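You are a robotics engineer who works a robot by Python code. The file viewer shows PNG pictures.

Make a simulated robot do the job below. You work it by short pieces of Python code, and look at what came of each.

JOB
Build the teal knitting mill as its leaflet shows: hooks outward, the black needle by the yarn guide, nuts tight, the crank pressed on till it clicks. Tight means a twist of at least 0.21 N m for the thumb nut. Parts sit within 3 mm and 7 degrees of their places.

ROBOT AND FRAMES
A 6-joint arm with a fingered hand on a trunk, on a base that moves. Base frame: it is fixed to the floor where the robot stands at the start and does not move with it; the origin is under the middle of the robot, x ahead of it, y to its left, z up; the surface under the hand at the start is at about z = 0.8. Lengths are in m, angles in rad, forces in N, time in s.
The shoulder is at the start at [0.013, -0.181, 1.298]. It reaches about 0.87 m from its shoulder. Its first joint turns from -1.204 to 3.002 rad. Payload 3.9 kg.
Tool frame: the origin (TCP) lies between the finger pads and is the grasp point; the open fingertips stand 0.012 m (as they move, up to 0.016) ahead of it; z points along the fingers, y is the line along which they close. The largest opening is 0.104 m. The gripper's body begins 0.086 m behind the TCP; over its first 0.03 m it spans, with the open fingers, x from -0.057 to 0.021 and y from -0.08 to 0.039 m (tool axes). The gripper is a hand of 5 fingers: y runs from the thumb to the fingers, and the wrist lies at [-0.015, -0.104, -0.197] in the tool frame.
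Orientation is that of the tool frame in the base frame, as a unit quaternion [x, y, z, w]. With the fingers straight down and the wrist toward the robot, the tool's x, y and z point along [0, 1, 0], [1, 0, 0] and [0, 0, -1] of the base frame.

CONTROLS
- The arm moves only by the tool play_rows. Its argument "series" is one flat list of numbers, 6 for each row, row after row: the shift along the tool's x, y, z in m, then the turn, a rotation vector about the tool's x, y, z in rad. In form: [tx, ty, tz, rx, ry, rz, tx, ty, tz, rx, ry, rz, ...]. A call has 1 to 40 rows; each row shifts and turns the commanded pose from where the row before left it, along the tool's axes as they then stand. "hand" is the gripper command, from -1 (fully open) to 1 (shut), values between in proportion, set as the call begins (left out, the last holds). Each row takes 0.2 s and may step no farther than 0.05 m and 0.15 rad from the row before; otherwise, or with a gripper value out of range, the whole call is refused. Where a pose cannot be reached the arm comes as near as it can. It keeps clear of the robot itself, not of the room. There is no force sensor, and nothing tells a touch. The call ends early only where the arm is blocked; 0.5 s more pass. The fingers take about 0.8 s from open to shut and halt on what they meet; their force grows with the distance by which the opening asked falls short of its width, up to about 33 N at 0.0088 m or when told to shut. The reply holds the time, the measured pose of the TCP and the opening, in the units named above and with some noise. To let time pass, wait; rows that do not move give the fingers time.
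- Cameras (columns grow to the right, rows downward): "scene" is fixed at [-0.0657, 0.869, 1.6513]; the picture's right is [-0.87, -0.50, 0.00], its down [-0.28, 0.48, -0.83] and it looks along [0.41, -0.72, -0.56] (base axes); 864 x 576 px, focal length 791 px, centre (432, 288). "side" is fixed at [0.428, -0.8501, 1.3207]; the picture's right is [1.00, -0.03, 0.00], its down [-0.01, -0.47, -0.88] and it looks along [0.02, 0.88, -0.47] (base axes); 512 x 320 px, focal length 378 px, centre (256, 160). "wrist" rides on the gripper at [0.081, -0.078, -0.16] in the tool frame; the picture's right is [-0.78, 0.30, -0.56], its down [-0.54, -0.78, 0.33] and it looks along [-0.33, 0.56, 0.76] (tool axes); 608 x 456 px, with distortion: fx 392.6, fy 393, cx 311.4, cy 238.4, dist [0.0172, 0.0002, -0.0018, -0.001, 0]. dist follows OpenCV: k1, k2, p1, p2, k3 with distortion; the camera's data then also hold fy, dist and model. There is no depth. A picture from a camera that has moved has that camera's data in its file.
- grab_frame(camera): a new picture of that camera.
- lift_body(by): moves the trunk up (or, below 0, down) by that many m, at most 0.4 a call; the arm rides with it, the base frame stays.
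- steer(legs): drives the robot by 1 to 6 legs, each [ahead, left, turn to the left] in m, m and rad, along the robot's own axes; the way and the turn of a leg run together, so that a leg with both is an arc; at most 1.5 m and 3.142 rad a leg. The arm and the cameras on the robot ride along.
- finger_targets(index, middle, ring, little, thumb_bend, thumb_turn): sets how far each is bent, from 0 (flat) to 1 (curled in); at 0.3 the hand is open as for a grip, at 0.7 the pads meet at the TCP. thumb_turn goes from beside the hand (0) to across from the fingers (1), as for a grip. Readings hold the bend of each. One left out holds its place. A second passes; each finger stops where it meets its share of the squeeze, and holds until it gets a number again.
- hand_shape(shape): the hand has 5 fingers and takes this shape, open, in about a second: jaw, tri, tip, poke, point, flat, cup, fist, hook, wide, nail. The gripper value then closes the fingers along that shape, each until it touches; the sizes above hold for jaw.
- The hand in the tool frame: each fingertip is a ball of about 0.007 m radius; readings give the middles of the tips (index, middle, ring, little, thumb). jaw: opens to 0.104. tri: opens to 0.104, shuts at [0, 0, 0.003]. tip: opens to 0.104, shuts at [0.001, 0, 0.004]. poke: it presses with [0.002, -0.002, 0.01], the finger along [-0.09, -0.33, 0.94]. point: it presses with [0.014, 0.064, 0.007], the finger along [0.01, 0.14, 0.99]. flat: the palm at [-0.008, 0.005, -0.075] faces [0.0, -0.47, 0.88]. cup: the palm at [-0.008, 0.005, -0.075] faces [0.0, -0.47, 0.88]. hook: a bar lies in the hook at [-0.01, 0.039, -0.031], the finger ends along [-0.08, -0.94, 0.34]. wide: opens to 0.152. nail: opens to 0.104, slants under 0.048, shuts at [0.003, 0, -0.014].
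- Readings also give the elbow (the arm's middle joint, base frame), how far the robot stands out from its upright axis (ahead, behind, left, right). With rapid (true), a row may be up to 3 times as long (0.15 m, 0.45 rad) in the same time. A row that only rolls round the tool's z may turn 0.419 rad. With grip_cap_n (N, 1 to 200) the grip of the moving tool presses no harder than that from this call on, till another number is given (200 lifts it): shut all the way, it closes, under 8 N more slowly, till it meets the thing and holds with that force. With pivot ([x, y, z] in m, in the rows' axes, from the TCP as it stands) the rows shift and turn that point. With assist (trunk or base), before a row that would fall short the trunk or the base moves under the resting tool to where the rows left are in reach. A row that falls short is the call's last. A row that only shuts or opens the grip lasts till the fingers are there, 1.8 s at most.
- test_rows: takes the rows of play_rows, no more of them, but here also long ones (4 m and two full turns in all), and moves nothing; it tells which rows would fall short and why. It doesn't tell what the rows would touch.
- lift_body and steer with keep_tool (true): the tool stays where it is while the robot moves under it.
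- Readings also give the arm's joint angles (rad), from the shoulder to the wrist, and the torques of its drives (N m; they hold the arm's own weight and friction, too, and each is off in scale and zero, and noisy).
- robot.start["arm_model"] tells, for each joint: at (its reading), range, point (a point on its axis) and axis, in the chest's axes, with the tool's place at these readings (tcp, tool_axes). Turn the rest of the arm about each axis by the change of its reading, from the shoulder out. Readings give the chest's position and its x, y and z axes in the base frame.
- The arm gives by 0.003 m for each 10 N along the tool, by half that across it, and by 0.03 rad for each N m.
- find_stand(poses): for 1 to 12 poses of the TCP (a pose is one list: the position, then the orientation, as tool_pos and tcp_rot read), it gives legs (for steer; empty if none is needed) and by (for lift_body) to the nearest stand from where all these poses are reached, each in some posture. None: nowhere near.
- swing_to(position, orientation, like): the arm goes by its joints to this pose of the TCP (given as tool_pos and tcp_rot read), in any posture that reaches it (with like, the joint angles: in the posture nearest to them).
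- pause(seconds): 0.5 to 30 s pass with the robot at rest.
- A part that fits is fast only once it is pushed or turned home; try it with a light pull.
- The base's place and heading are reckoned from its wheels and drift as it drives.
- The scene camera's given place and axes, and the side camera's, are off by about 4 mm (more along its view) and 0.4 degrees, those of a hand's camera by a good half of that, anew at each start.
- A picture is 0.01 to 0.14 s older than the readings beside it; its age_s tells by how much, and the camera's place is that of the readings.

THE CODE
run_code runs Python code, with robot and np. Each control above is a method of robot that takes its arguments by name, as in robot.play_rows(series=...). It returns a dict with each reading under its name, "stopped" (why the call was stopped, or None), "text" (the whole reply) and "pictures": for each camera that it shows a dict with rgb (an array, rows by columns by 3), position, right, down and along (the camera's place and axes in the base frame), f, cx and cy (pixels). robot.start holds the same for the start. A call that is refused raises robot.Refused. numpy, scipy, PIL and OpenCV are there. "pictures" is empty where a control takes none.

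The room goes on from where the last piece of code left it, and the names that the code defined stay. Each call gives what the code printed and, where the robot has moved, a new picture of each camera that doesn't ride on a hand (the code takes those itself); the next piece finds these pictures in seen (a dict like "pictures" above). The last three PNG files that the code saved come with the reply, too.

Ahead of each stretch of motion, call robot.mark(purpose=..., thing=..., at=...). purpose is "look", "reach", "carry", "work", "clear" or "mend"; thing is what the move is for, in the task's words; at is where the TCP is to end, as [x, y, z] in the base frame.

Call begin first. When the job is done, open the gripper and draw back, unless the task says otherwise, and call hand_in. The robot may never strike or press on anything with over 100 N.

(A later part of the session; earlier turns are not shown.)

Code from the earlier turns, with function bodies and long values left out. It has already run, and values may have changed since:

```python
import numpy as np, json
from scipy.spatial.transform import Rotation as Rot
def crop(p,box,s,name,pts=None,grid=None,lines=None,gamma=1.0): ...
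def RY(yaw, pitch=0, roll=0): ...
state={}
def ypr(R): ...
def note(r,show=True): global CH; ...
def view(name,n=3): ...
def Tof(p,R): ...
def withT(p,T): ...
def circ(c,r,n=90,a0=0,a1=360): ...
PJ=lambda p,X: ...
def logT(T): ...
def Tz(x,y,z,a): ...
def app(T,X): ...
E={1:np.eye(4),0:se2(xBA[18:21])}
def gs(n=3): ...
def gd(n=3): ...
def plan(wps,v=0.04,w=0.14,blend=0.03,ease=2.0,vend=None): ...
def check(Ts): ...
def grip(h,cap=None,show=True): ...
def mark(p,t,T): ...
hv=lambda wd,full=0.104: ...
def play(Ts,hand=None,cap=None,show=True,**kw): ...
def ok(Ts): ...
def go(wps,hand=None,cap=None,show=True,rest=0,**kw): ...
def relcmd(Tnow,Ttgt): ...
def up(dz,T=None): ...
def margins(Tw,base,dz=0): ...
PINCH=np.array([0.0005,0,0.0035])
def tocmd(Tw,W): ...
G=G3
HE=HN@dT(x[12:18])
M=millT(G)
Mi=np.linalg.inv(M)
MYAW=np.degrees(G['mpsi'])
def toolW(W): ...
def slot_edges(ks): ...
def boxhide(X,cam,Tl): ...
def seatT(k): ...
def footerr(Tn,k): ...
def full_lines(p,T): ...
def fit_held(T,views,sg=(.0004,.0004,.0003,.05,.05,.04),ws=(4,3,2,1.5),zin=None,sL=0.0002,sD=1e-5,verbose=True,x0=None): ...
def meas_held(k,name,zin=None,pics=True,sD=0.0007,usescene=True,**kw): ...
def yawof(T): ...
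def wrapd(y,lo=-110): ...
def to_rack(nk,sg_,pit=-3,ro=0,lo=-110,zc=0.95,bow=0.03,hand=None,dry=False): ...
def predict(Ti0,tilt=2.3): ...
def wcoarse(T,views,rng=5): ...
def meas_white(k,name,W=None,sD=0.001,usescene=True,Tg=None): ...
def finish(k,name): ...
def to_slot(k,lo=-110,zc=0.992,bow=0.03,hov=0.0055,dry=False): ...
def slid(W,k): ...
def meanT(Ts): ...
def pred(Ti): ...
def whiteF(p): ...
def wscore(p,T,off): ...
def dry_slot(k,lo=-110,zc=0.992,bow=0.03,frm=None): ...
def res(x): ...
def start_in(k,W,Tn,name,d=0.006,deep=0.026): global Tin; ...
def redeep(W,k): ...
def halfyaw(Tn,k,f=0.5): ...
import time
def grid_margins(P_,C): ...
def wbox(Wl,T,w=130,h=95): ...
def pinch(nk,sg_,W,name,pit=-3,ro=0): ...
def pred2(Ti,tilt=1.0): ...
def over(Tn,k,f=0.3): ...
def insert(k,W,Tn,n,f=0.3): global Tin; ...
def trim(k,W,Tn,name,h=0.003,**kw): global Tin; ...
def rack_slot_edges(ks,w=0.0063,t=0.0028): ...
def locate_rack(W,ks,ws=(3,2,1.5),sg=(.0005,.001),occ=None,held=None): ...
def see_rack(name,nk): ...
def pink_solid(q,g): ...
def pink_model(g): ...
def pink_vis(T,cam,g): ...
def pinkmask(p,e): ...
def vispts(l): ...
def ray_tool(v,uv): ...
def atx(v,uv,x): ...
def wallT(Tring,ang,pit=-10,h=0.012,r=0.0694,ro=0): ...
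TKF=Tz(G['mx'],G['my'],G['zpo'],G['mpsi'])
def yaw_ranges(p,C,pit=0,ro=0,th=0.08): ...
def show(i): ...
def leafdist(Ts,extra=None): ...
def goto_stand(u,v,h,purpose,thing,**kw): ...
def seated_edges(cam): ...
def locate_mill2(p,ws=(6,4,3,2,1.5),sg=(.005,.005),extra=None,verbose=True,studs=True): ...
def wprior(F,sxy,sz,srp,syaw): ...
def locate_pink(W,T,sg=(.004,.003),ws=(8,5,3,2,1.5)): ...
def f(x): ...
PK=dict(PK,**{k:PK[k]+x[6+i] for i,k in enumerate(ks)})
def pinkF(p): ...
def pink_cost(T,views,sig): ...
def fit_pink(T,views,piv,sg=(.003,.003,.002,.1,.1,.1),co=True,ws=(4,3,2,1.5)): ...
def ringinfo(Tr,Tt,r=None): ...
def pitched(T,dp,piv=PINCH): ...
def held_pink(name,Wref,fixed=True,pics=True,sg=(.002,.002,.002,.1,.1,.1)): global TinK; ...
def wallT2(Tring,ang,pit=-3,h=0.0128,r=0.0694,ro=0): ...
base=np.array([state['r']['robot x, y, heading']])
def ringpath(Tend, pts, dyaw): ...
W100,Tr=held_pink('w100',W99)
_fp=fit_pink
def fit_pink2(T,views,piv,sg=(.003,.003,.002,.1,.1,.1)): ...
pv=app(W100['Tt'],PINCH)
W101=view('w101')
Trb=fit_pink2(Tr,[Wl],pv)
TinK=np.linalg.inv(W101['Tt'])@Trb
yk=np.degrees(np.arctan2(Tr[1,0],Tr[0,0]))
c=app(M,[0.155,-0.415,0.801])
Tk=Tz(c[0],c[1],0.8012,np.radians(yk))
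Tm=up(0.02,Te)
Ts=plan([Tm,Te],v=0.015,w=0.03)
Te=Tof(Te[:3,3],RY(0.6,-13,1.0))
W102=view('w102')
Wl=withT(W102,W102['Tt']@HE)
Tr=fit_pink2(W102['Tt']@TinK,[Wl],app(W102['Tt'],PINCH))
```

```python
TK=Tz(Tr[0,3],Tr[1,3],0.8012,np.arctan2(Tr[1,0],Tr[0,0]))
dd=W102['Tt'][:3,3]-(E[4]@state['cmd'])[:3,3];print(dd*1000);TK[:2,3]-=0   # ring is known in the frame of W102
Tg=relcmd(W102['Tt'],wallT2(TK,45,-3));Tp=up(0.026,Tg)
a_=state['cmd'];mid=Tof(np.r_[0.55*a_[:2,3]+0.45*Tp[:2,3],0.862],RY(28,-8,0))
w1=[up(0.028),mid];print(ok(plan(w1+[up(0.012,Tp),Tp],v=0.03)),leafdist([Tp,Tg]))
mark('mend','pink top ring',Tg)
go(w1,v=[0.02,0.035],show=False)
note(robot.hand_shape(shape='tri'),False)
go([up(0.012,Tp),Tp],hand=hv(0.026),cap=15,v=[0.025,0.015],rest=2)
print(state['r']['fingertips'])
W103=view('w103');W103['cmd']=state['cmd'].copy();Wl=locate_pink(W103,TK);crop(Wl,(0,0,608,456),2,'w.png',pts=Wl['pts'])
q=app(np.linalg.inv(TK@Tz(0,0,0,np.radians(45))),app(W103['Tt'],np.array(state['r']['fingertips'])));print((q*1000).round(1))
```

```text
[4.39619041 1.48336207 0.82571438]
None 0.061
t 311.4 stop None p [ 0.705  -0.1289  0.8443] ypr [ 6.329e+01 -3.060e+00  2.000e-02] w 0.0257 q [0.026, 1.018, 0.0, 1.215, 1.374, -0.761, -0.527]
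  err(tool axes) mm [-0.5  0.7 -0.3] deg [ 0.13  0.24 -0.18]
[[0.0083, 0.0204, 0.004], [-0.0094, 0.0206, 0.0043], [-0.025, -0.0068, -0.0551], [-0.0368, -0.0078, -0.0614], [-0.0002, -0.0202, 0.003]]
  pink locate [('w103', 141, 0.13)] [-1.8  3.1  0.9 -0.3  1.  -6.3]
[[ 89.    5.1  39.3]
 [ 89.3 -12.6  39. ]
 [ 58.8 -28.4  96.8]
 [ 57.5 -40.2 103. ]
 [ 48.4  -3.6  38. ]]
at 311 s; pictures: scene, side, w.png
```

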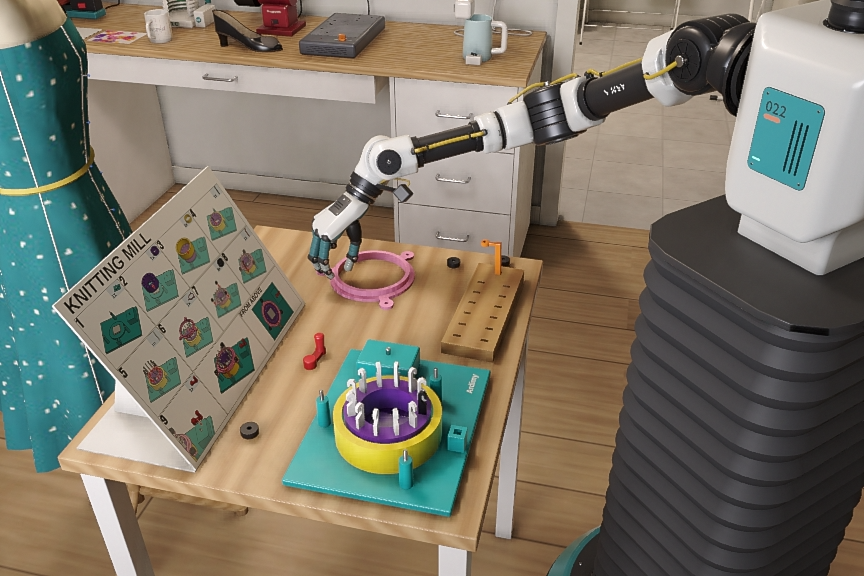

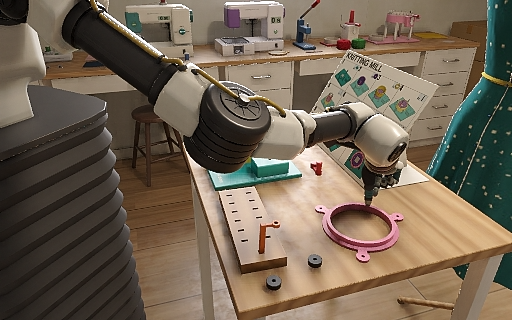

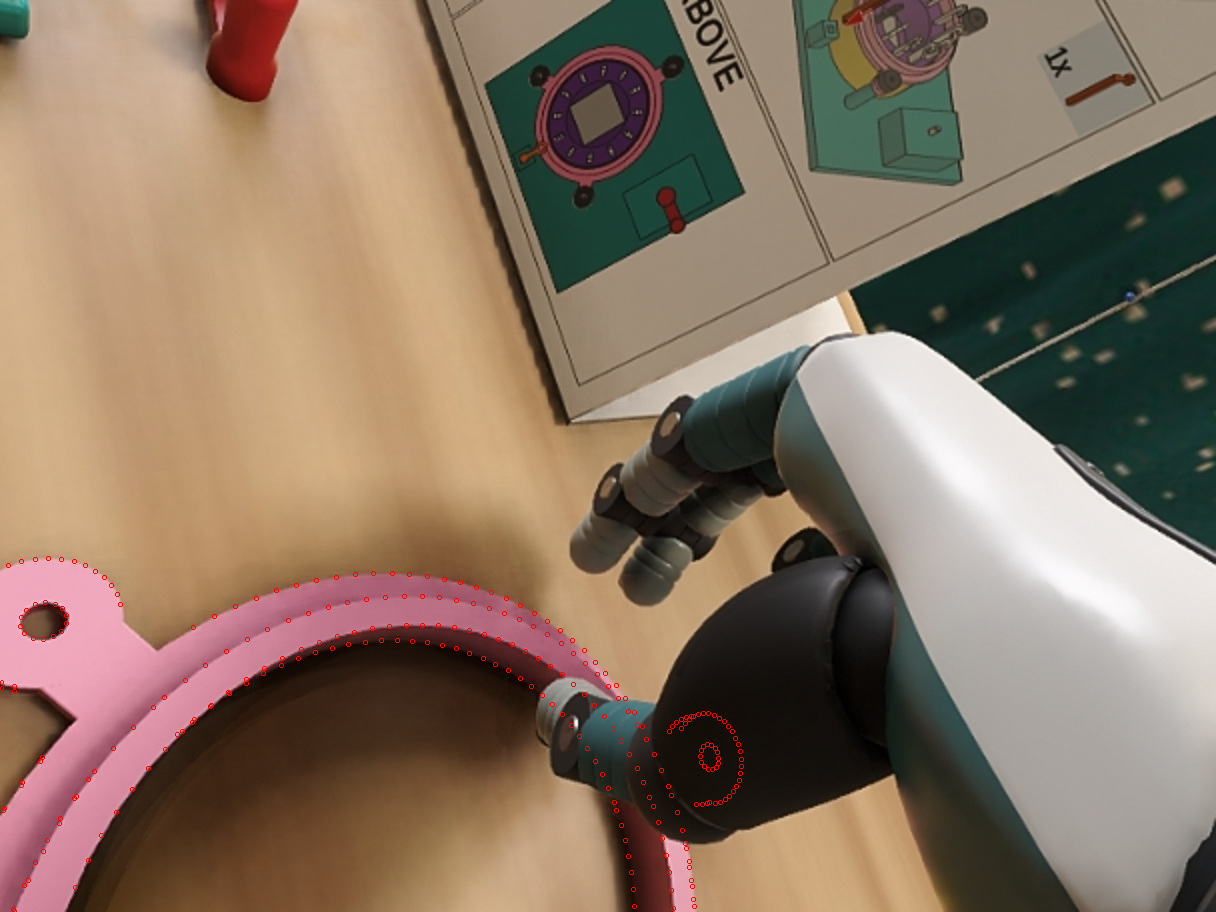

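```python
Tgw=wallT2(TK,45,-3,h=0.0122);Tg=tocmd(Tgw,W103)
go([up(0.012,Tg),Tg],v=[0.012,0.008],ease=1.0,show=False)
grip(1.0,15)
def ringinfo(Tr,Tt,r=None):
    f_=np.array((r or state['r'])['fingertips'])[[0,1,4]];q=app(np.linalg.inv(Tr),app(Tt,f_));Ti=np.linalg.inv(Tt)@Tr
    print('  tips in ring: r',(np.hypot(q[:,0],q[:,1])*1000).round(1),'ang',np.degrees(np.arctan2(q[:,1],q[:,0])).round(1),'z',(q[:,2]*1000).round(1),' centre in tool',(Ti[:3,3]*1000).round(1),'tilt (about tool x,y heading)',np.degrees([Tr[:3,2]@RY(yawof(Tt))[:,1],Tr[:3,2]@RY(yawof(Tt))[:,0]]).round(1))
W104=view('w104');W104['cmd']=state['cmd'].copy();W104['Tt']=Tgw;Wl=withT(W104,Tgw@HE)
Tr=_fp(TK,[Wl],app(Tgw,PINCH),co=False,ws=(8,6,4,3,2,1.5),sg=(.003,.003,.001,.01,.01,.05));ringinfo(Tr,Tgw);TinK=np.linalg.inv(Tgw)@Tr
print((logT(np.linalg.inv(TK)@Tr)*[1000,1000,1000,57.3,57.3,57.3]).round(1))
crop(Wl,(0,200,400,456),3,'g.png',pts=state['pp'][0])
mark('carry','pink top ring',np.linalg.inv(E[4])@wallT2(TKF,45,4))
go([up(0.03,pitched(state['cmd'],6))],v=0.006,w=0.03,ease=1.0,rest=2)
def held_pink(name,Wref,sg=(.002,.002,.002,.1,.1,.1),others=True):
    global TinK
    W=view(name);W['cmd']=state['cmd'].copy()
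    W['Tt']=Wref['Tt']@np.linalg.inv(Wref['cmd'])@state['cmd'];Wl=withT(W,W['Tt']@HE);s=gs(4);d=gd(4)
    Tr=fit_pink2(W['Tt']@TinK,[Wl],app(W['Tt'],PINCH),sg=sg);ringinfo(Tr,W['Tt'])
    print('  change in hand',(logT(np.linalg.inv(TinK)@np.linalg.inv(W['Tt'])@Tr)*[1000,1000,1000,57.3,57.3,57.3]).round(1),'tips',np.array(state['r']['fingertips'])[[0,1,4]].tolist())
    TinK=np.linalg.inv(W['Tt'])@Tr
    crop(Wl,(0,200,400,456),3,'w.png',pts=state['pp'][0])
    T2=_fp(Tr,[s,d],app(W['Tt'],PINCH),co=False,ws=(8,6,4,3),sg=(.005,.005,.005,.1,.1,.1));ringinfo(T2,W['Tt'])
    c=PJ(s,T2[:3,3])[0];crop(s,(c[0]-75,c[1]-55,c[0]+75,c[1]+45),6,'s.png',pts=state['pp'][0])
    return W,Tr
W105,Tr=held_pink('w105',W104)
```

```text
t 314.2 stop None p [ 0.7022 -0.1262  0.8187] ypr [62.58 -2.92 -0.35] w 0.0 q [0.072, 0.946, 0.0, 1.148, 1.321, -0.757, -0.572]
  err(tool axes) mm [-0.1  1.1 -0.6] deg [ 0.15 -0.09  0.2 ]
  bend [0.7, 0.7, 0.98, 0.99, 0.69, 1.0] tips [[0.0096, 0.0049, 0.0039], [-0.0082, 0.005, 0.0037], [-0.0245, -0.0068, -0.0598], [-0.0364, -0.0071, -0.0665], [0.0, -0.0088, 0.0033]]
  fit [('w104', 92, 0.1)]
  tips in ring: r [76.2 75.7 61.7] ang [53.9 40.5 47. ] z [12.9 13.2 12.8]  centre in tool [ -1.7 -71.   13. ] tilt (about tool x,y heading) [-0.1 -0.2]
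[ 0.5 -2.  -0.6  0.2  0.  -0.3]
t 316.2 stop None p [ 0.703  -0.1271  0.8472] ypr [62.82  2.95 -0.  ] w 0.0001 q [0.11, 0.977, 0.0, 1.206, 1.216, -0.913, -0.442]
  err(tool axes) mm [-1.2  0.3  0.8] deg [ 0.01  0.27 -0.06]
  fit [('w105', 147, 0.18)]
  fit [('w105', 149, 0.19)]
  fit [('w105', 144, 0.19)]
  tips in ring: r [76.2 76.  61.8] ang [51.  37.8 45.3] z [12.6 13.7 13.8]  centre in tool [ -1.7 -69.9  20. ] tilt (about tool x,y heading) [0.2 3.5]
  change in hand [ 1.1  1.  -6.9  1.4 -6.6  0.7] tips [[0.0077, 0.0051, 0.0043], [-0.0097, 0.0048, 0.0022], [0.0, -0.0088, 0.0033]]
  fit [('scene', 402, 0.14), ('side', 381, 0.1)]
  tips in ring: r [76.8 76.5 62.4] ang [51.5 38.4 45.8] z [12.5 13.5 13.7]  centre in tool [ -2.1 -70.5  20.1] tilt (about tool x,y heading) [0.1 3.6]
at 316 s; pictures: scene, side, g.png, w.png, s.png
```

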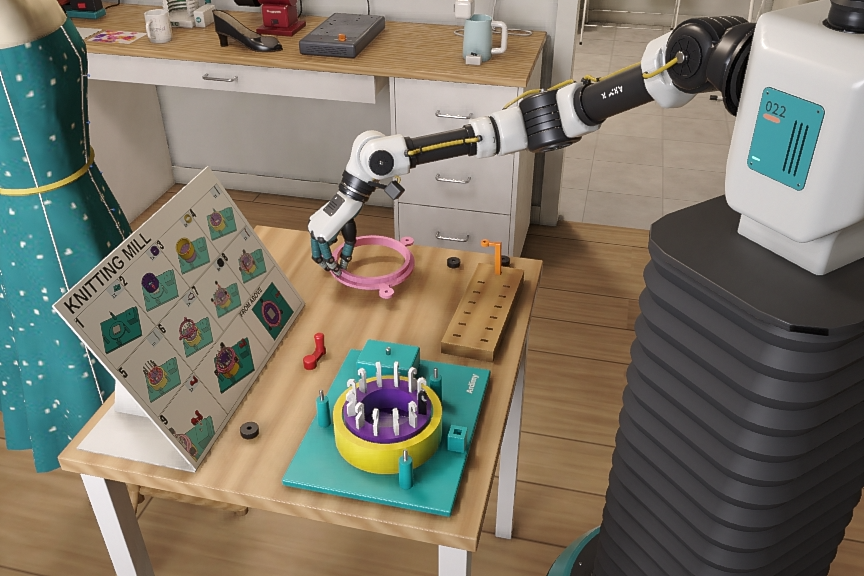

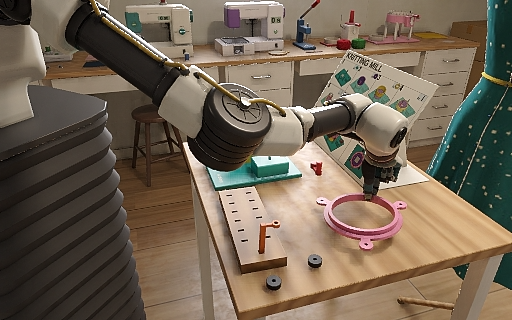

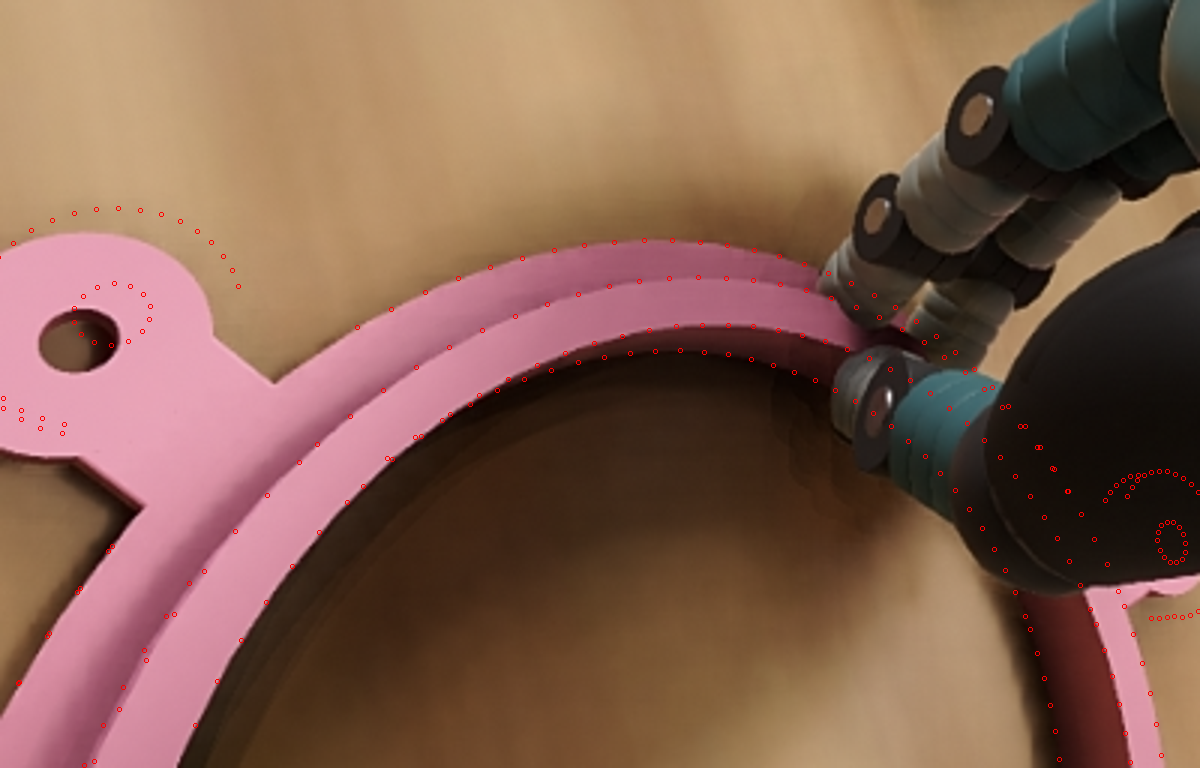

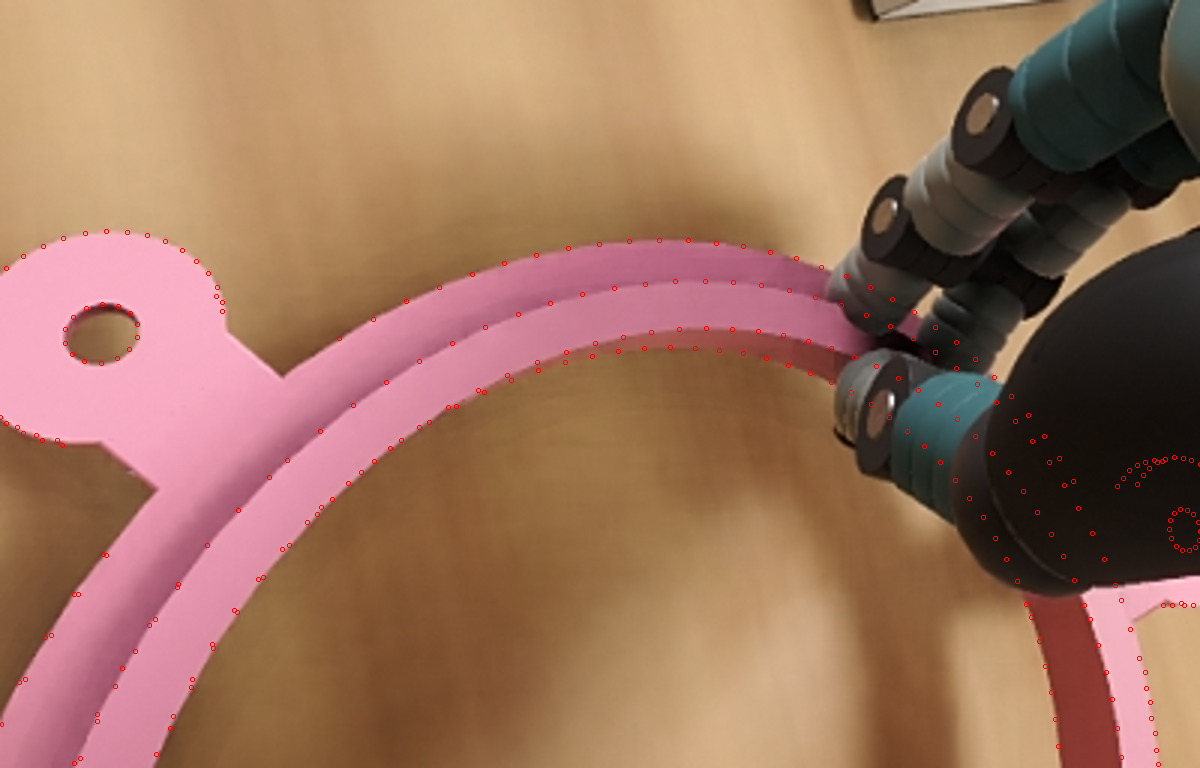

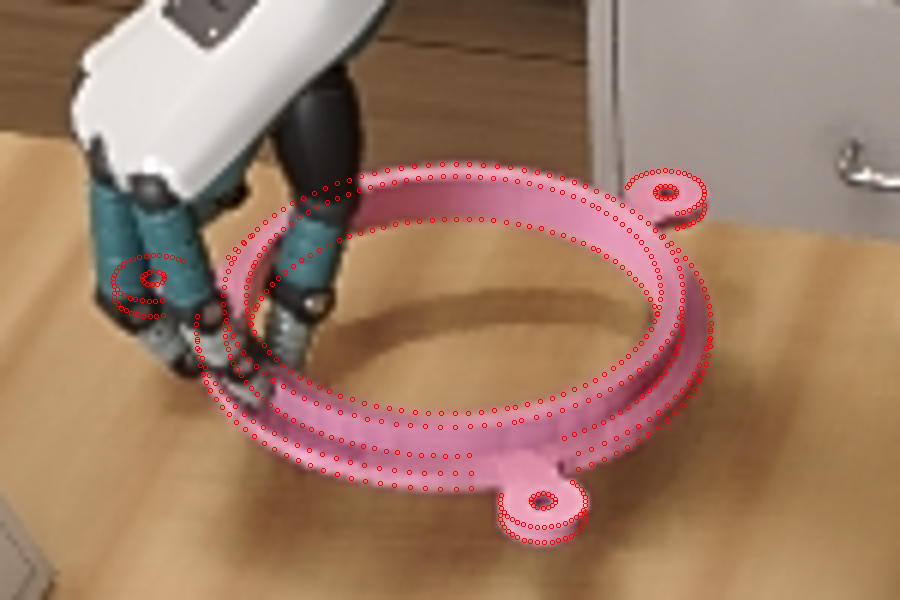

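```python
yk=np.degrees(np.arctan2(Tr[1,0],Tr[0,0]));print(yk)
wps=ringpath(TKF,[(0.145,-0.39,0.885,0.1),(0.12,-0.30,0.928,0.3),(0.06,-0.15,0.932,0.6),(0.01,-0.025,0.93,0.95),(0,0,0.92,1)],MYAW-yk)
RP=app(TinK,circ((0,0,0.003),0.113,24))
Ts=plan(wps+[up(-0.058,wps[-1])],v=0.03,w=0.08);print(len(Ts),ok(Ts),check(Ts),leafdist(Ts,RP));assert ok(Ts) is None
go(wps,v=[0.025,0.03,0.035,0.03,0.015],w=0.08,ease=2.5,rest=2)
def ring_occ(Tr):
    def ex(es,wt,cam):
        X=np.concatenate(es);q=app(np.linalg.inv(Tr),X);c=app(np.linalg.inv(Tr),cam);h=np.zeros(len(X),bool)
        for z in(0.0,0.003,0.006,0.011,0.0165):
            t=(z-q[:,2])/(c[2]-q[:,2]);P_=q+t[:,None]*(c-q);r=np.hypot(P_[:,0],P_[:,1]);m=(r>PK['ri']-.001)&(r<(PK['rf'] if z<0.007 else PK['rc'])+.001)
            if z<0.007:
                for a_ in np.radians([0,120,240]):
                    x=P_[:,0]*np.cos(a_)+P_[:,1]*np.sin(a_);y=-P_[:,0]*np.sin(a_)+P_[:,1]*np.cos(a_);m|=(np.hypot(x-PK['R'],y)<PK['rt']+.001)|((np.abs(y)<.009)&(x>.07)&(x<.1))
            h|=m&(t>0)
        return es,wt*~h
    return ex
def studerr(Tr):
    o=[]
    for a_ in np.radians([0,120,240]):
        x=[G['sR']*np.cos(a_),G['sR']*np.sin(a_),0];o.append(app(Mi,app(Tr,x))-app(Mi,app(TKF,x)))
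    return np.array(o)*1000
def meas_ring(name,sg=(.003,.003),ws=(8,5,3,2,1.5),W=None,co=False):
    global TinK
    if W is None:W=view(name);W['cmd']=state['cmd'].copy()
    s=gs(6);Wl=locate_mill2(W,ws=ws,sg=sg,extra=ring_occ(toolW(W)@TinK));pts=Wl['pts'];pv=app(W['Tt'],PINCH)
    T1=_fp(W['Tt']@TinK,[Wl],pv,co=co,ws=(8,5,3,2,1.5),sg=(.001,.001,.001,.03,.03,.03));p1=state['pp'][0]
    T2=_fp(T1,[s],pv,co=False,ws=(5,3,2),sg=(.003,.003,.003,.05,.05,.05));p2=state['pp'][0]
    T3=_fp(T1,[Wl,s],pv,co=False,ws=(3,2),sg=(.001,.001,.001,.03,.03,.03))
    for nm,T in(('wrist',T1),('scene',T2),('both',T3)):print('  ',nm,studerr(T).round(1).tolist())
    ringinfo(T3,W['Tt']);TinK=np.linalg.inv(W['Tt'])@T3
    crop(Wl,(0,130,420,456),3,'w.png',pts=np.r_[pts,p1])
    c=PJ(s,T3[:3,3])[0];crop(s,(c[0]-85,c[1]-60,c[0]+75,c[1]+80),6,'s.png')
    return W,T3
W106,Tr=meas_ring('w106',sg=(.005,.005))
```

```text
18.8158688452385
21 None (np.float64(0.0001), np.float64(0.38), np.float64(0.09), array([ 0.53, -0.02,  0.  ,  1.34,  0.04, -1.26,  0.02])) 0.048
t 321.0 stop None p [0.4455 0.2324 0.9361] ypr [60.76  2.79  3.42] w 0.0003 q [0.578, -0.016, 0.0, 1.463, 0.035, -1.433, 0.021]
  err(tool axes) mm [0.6 0.3 0.6] deg [ 0.02 -0.13 -0.21]
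  mill locate [('w106', 264, 0.27)] [-1.8  0.3 -0.   0.5 -1.  -7.1]
  fit [('w106', 135, 0.15)]
  fit [('scene', 449, 0.13)]
  fit [('w106', 138, 0.22), ('scene', 449, 0.15)]
   wrist [[4.8, 2.7, 57.3], [0.0, -6.1, 56.5], [10.1, -5.8, 53.2]]
   scene [[4.2, 3.7, 58.9], [-0.5, -5.0, 57.9], [9.4, -4.7, 54.2]]
   both [[4.7, 2.5, 57.8], [0.0, -6.1, 56.7], [9.8, -5.8, 53.3]]
  tips in ring: r [76.6 76.3 62. ] ang [51.  38.5 44.6] z [12.2 12.1 14.2]  centre in tool [ -5.3 -69.4  21.5] tilt (about tool x,y heading) [-1.6 -0.1]
at 321 s; pictures: scene, side, w.png, s.png
```

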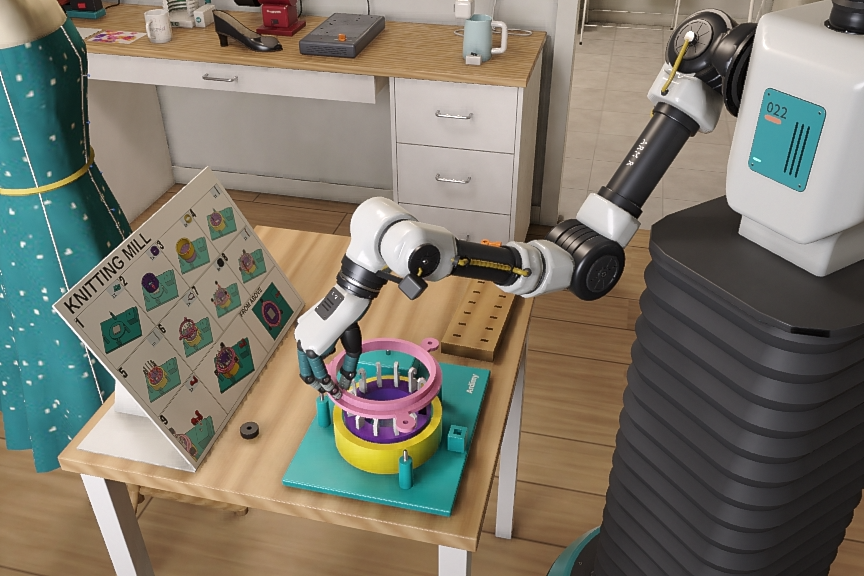

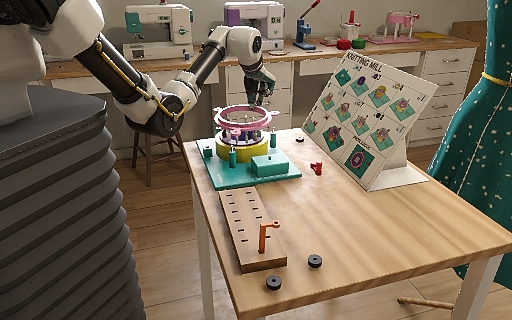

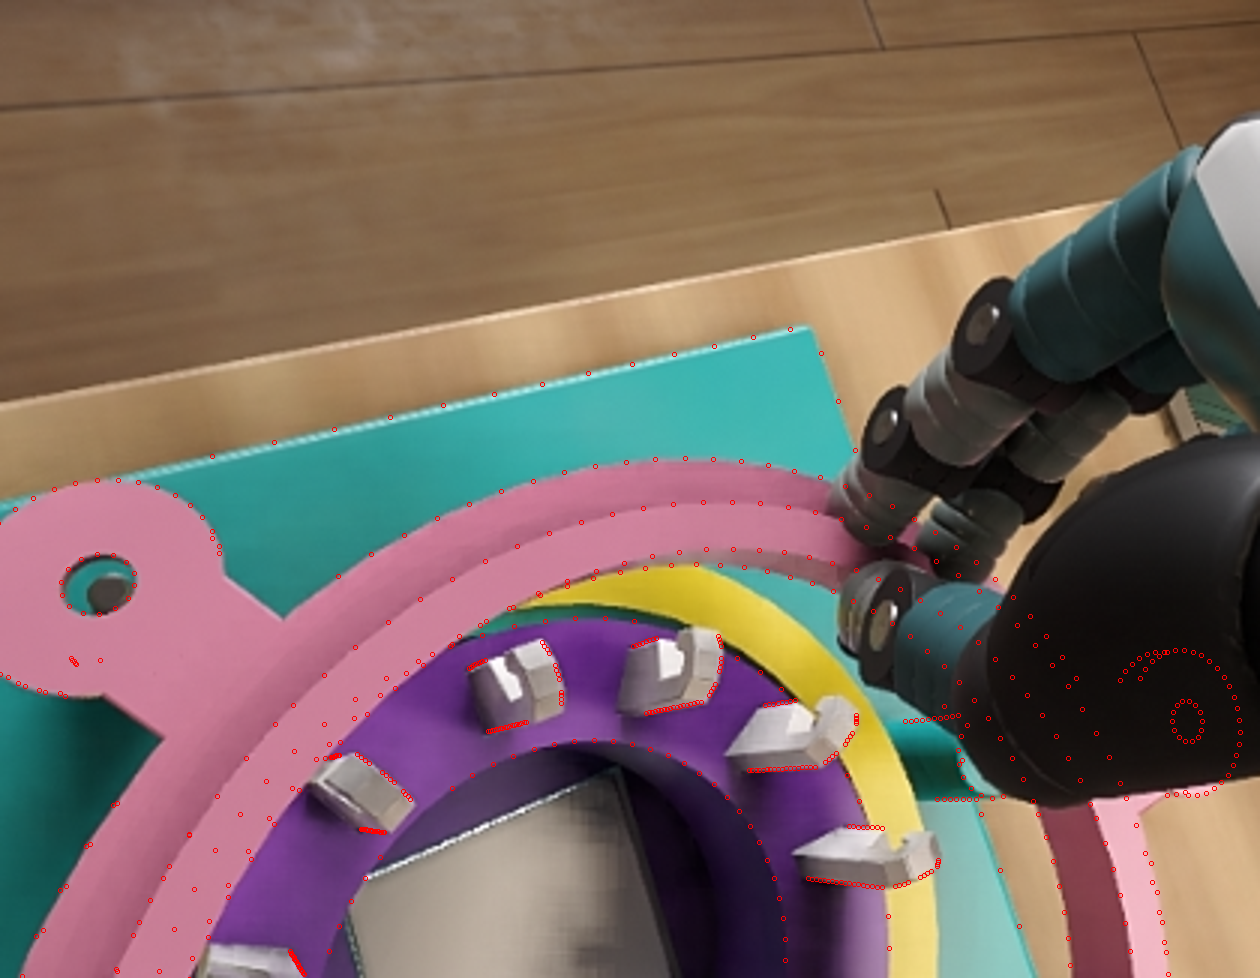

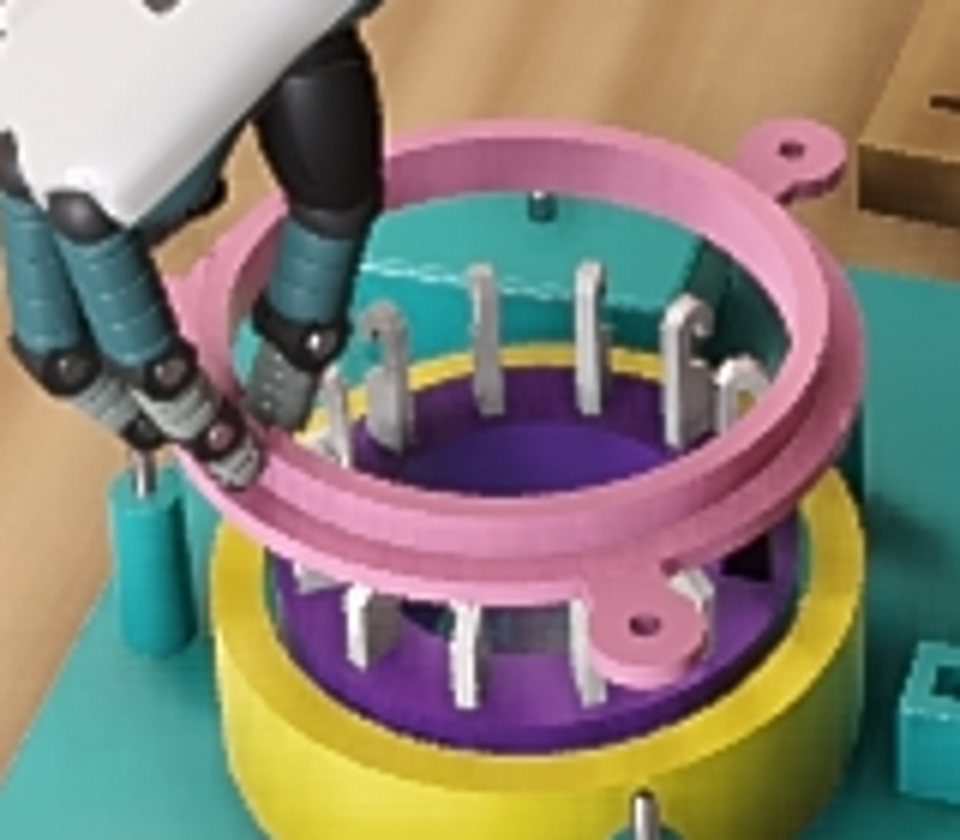

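```python
T1=relcmd(Tr,up(0.052,TKF));T2=relcmd(Tr,up(0.0215,TKF))
go([T1,T2],v=[0.006,0.008],w=0.03,ease=1.0,rest=2)
W107,Tr=meas_ring('w107',sg=(.004,.006))
```

```text
t 322.8 stop None p [0.4441 0.2327 0.9   ] ypr [57.47  4.44  3.36] w 0.0 q [0.557, -0.033, 0.0, 1.374, -0.014, -1.347, 0.079]
  err(tool axes) mm [0.3 0.4 0.4] deg [ 0.12 -0.04 -0.16]
  mill locate [('w107', 210, 0.25)] [-1.1  0.4  0.3  0.4 -1.1 -5.1]
  fit [('w107', 33, 0.47)]
  fit [('scene', 244, 0.38)]
  fit [('w107', 37, 0.55), ('scene', 206, 0.41)]
   wrist [[-1.5, -1.5, 24.8], [-0.3, 0.2, 16.1], [-2.5, 0.3, 21.6]]
   scene [[-0.0, 3.1, 25.5], [1.1, 5.0, 21.1], [-1.1, 5.0, 23.2]]
   both [[-0.4, -0.8, 23.7], [0.3, 0.0, 15.5], [-0.8, 0.1, 18.4]]
  tips in ring: r [76.4 77.1 62.7] ang [52.5 38.6 44.8] z [13.3 11.6 15. ]  centre in tool [ -6.1 -69.6  23.6] tilt (about tool x,y heading) [-1.3  2.4]
at 323 s; pictures: scene, side, w.png, s.png
```

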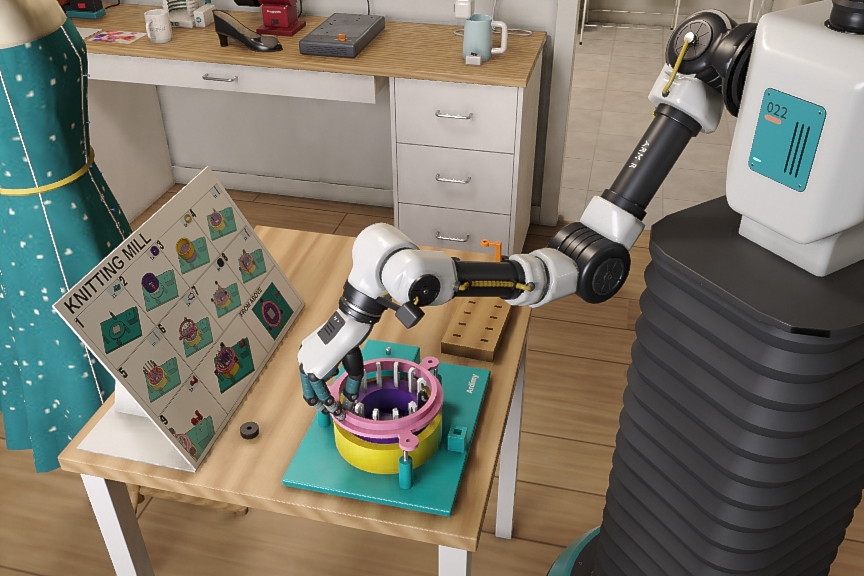

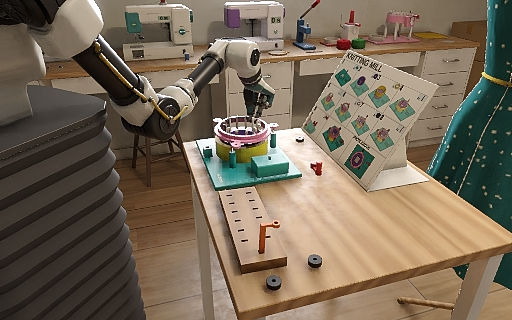

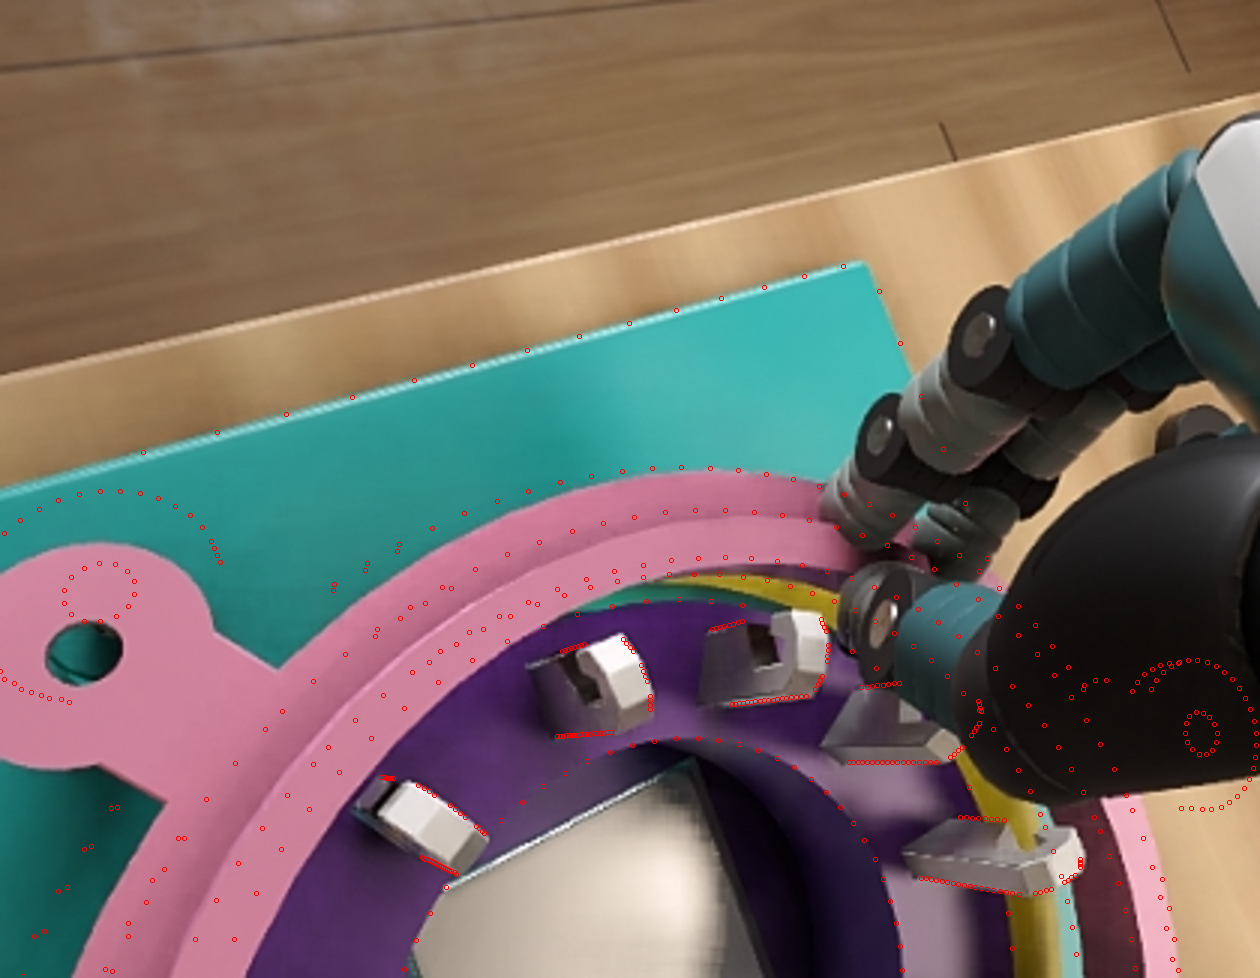

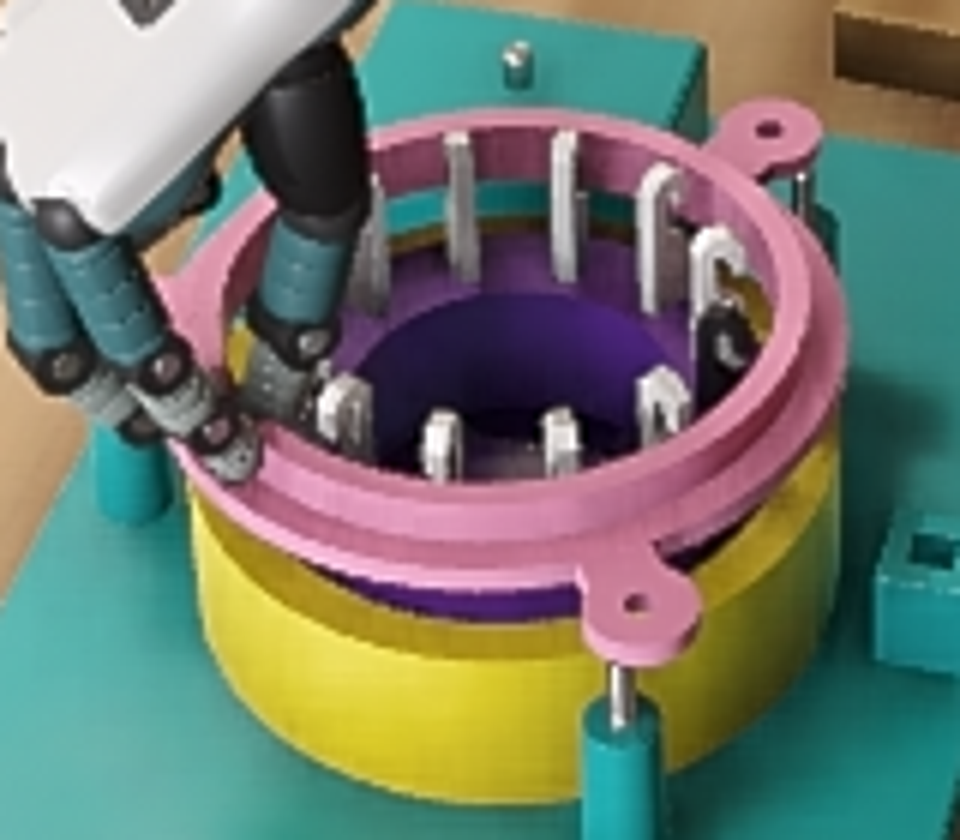

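```python
TinK=np.linalg.inv(W106['Tt'])@up(0,Tr) if False else TinK
def ring_yawed(T,piv,dy):
    R=Rot.from_euler('z',dy,degrees=True).as_matrix();return Tof(piv-R@piv,R)@T
Wl=withT(W107,W107['Tt']@HE);pv=app(W107['Tt'],PINCH);Tg0=up(0.0215,TKF)
cs=[(pink_cost(ring_yawed(Tg0,pv,a_),[Wl],2.0),a_) for a_ in np.arange(-10,10.1,1)];print(min(cs))
TinK=np.linalg.inv(W107['Tt'])@ring_yawed(Tg0,pv,min(cs)[1])
W107,Tr=meas_ring('w107',sg=(.004,.006),W=W107,co=True);print(state['r']['fingertips'])
```

```text
(np.float64(-0.32882976921507817), np.float64(3.0))
  mill locate [('w107', 210, 0.26)] [-1.1  0.4  0.3  0.4 -1.1 -5.1]
  fit [('w107', 137, 0.15)]
  fit [('scene', 423, 0.14)]
  fit [('w107', 144, 0.21), ('scene', 424, 0.15)]
   wrist [[2.8, 5.4, 18.2], [-3.5, -6.7, 23.2], [10.0, -6.0, 17.4]]
   scene [[2.4, 5.6, 19.1], [-3.8, -6.3, 23.7], [9.6, -5.7, 17.6]]
   both [[2.7, 5.3, 18.6], [-3.5, -6.6, 23.3], [9.8, -6.0, 17.3]]
  tips in ring: r [76.3 75.8 62.1] ang [51.5 37.4 44.8] z [12.3 12.1 14.7]  centre in tool [ -9.9 -68.7  22.7] tilt (about tool x,y heading) [-0.7 -2. ]
[[0.0093, 0.0039, 0.0044], [-0.0093, 0.0058, 0.004], [-0.0256, -0.0042, -0.0649], [-0.0368, -0.005, -0.0696], [-0.0014, -0.0087, 0.0028]]
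at 323 s; pictures: w.png, s.png
```

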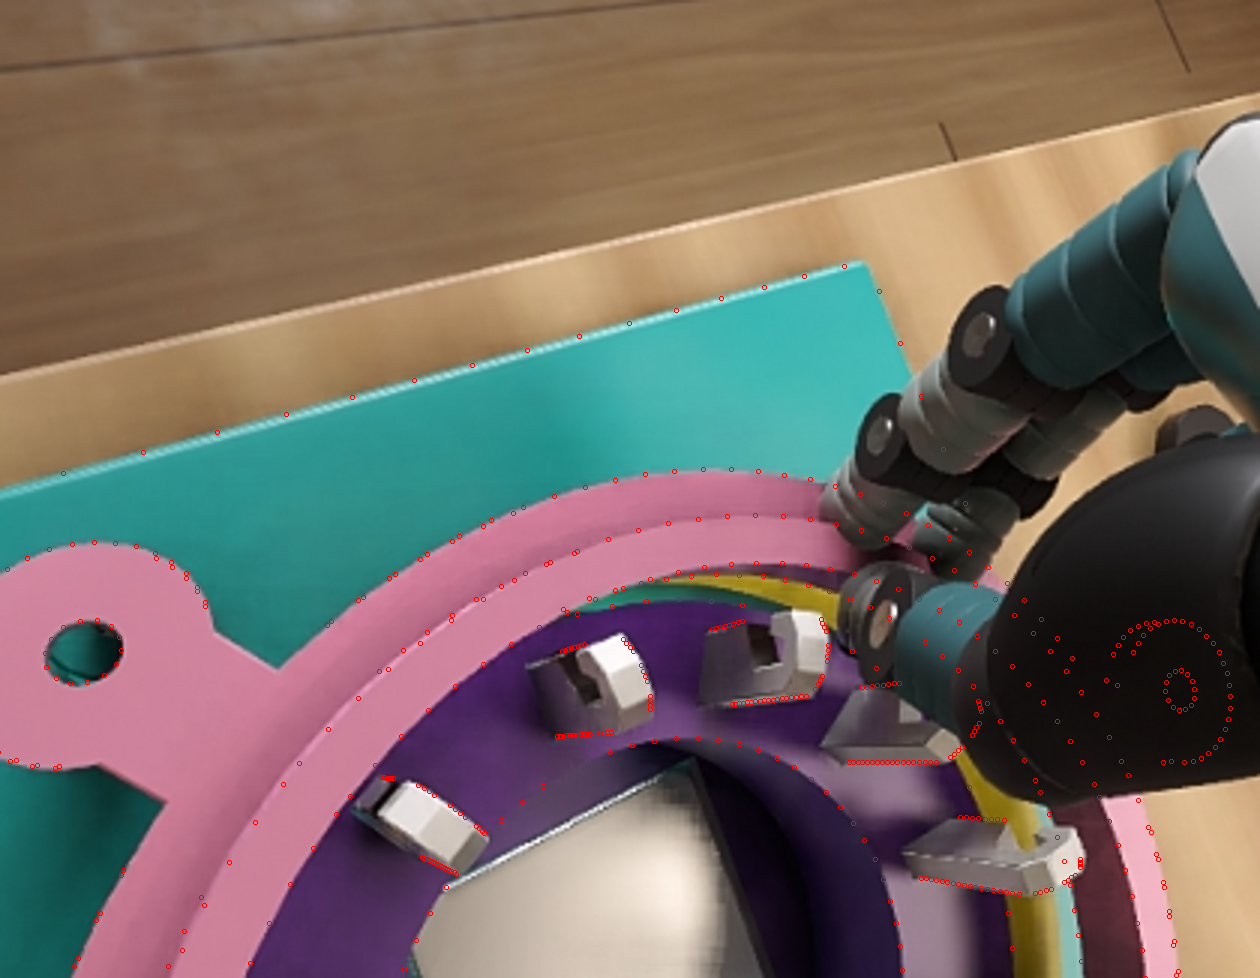

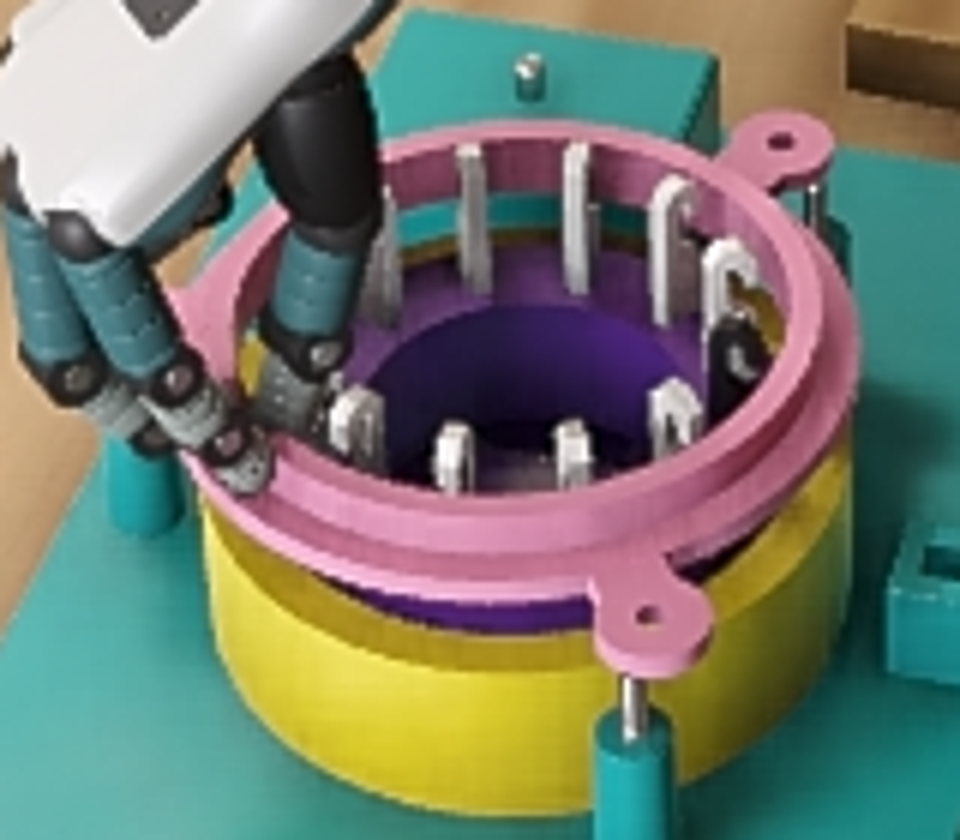

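```python
th=app(Mi,app(W107['Tt'],np.array(state['r']['fingertips'])[4]));print('thumb in mill r,ang',np.hypot(*th[:2]),np.degrees(np.arctan2(th[1],th[0])),th[2])
Te=relcmd(Tr,up(0.0215,TKF));print(ypr(Te[:3,:3]),(Te[:3,3]-state['cmd'][:3,3])*1000)
go([up(0.003),up(0.0005,Te),Te],v=0.003,w=0.02,ease=1.0,rest=2)
def meas_ring2(name):
    global TinK
    W=view(name);W['cmd']=state['cmd'].copy();Wl=locate_mill2(W,sg=(.004,.006),ws=(8,5,3),extra=ring_occ(toolW(W)@TinK),verbose=False)
    pv=app(W['Tt'],PINCH);Tg0=W['Tt']@TinK
    cs=[(pink_cost(ring_yawed(Tg0,pv,a_),[Wl],2.0),a_) for a_ in np.arange(-10,10.1,1)];old=TinK.copy()
    TinK=np.linalg.inv(W['Tt'])@ring_yawed(Tg0,pv,min(cs)[1]);o=meas_ring(name,sg=(.004,.006),W=W,co=True)
    print('  turned in hand',np.degrees(logT(np.linalg.inv(old)@TinK)[3:]).round(1),np.array(state['r']['fingertips'])[[0,1,4]].tolist());return o
W108,Tr=meas_ring2('w108')
```

```text
thumb in mill r,ang 0.06204885249666998 45.14816990978078 0.8973061252556432
[52.72  5.02  1.4 ] [ 0.92941354 -0.33384335  0.55826558]
t 324.7 stop None p [0.4459 0.2326 0.9017] ypr [52.8   5.34  1.47] w 0.0 q [0.569, -0.061, 0.0, 1.347, -0.112, -1.354, 0.15]
  err(tool axes) mm [-0.2  1.  -0.9] deg [ 0.32  0.07 -0.07]
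  mill locate [('w108', 195, 0.25)] [-0.7  0.5  0.3  0.3 -1.4 -7.5]
  fit [('w108', 139, 0.18)]
  fit [('scene', 442, 0.14)]
  fit [('w108', 143, 0.2), ('scene', 441, 0.14)]
   wrist [[-0.5, -0.6, 22.5], [1.0, 2.0, 21.8], [-2.0, 2.1, 22.7]]
   scene [[-0.4, -0.6, 22.9], [1.2, 2.1, 21.8], [-2.0, 2.1, 23.1]]
   both [[-0.5, -0.6, 22.5], [1.0, 2.0, 21.9], [-2.0, 2.1, 23.1]]
  tips in ring: r [76.  75.9 61.6] ang [51.5 37.4 46.2] z [12.5 12.2 14.6]  centre in tool [ -8.6 -68.7  22.9] tilt (about tool x,y heading) [0.2 0.3]
  turned in hand [-0.3 -0.3 -1. ] [[0.0093, 0.0039, 0.0044], [-0.0093, 0.0058, 0.004], [0.0005, -0.0092, 0.0032]]
at 325 s; pictures: scene, side, w.png, s.png
```

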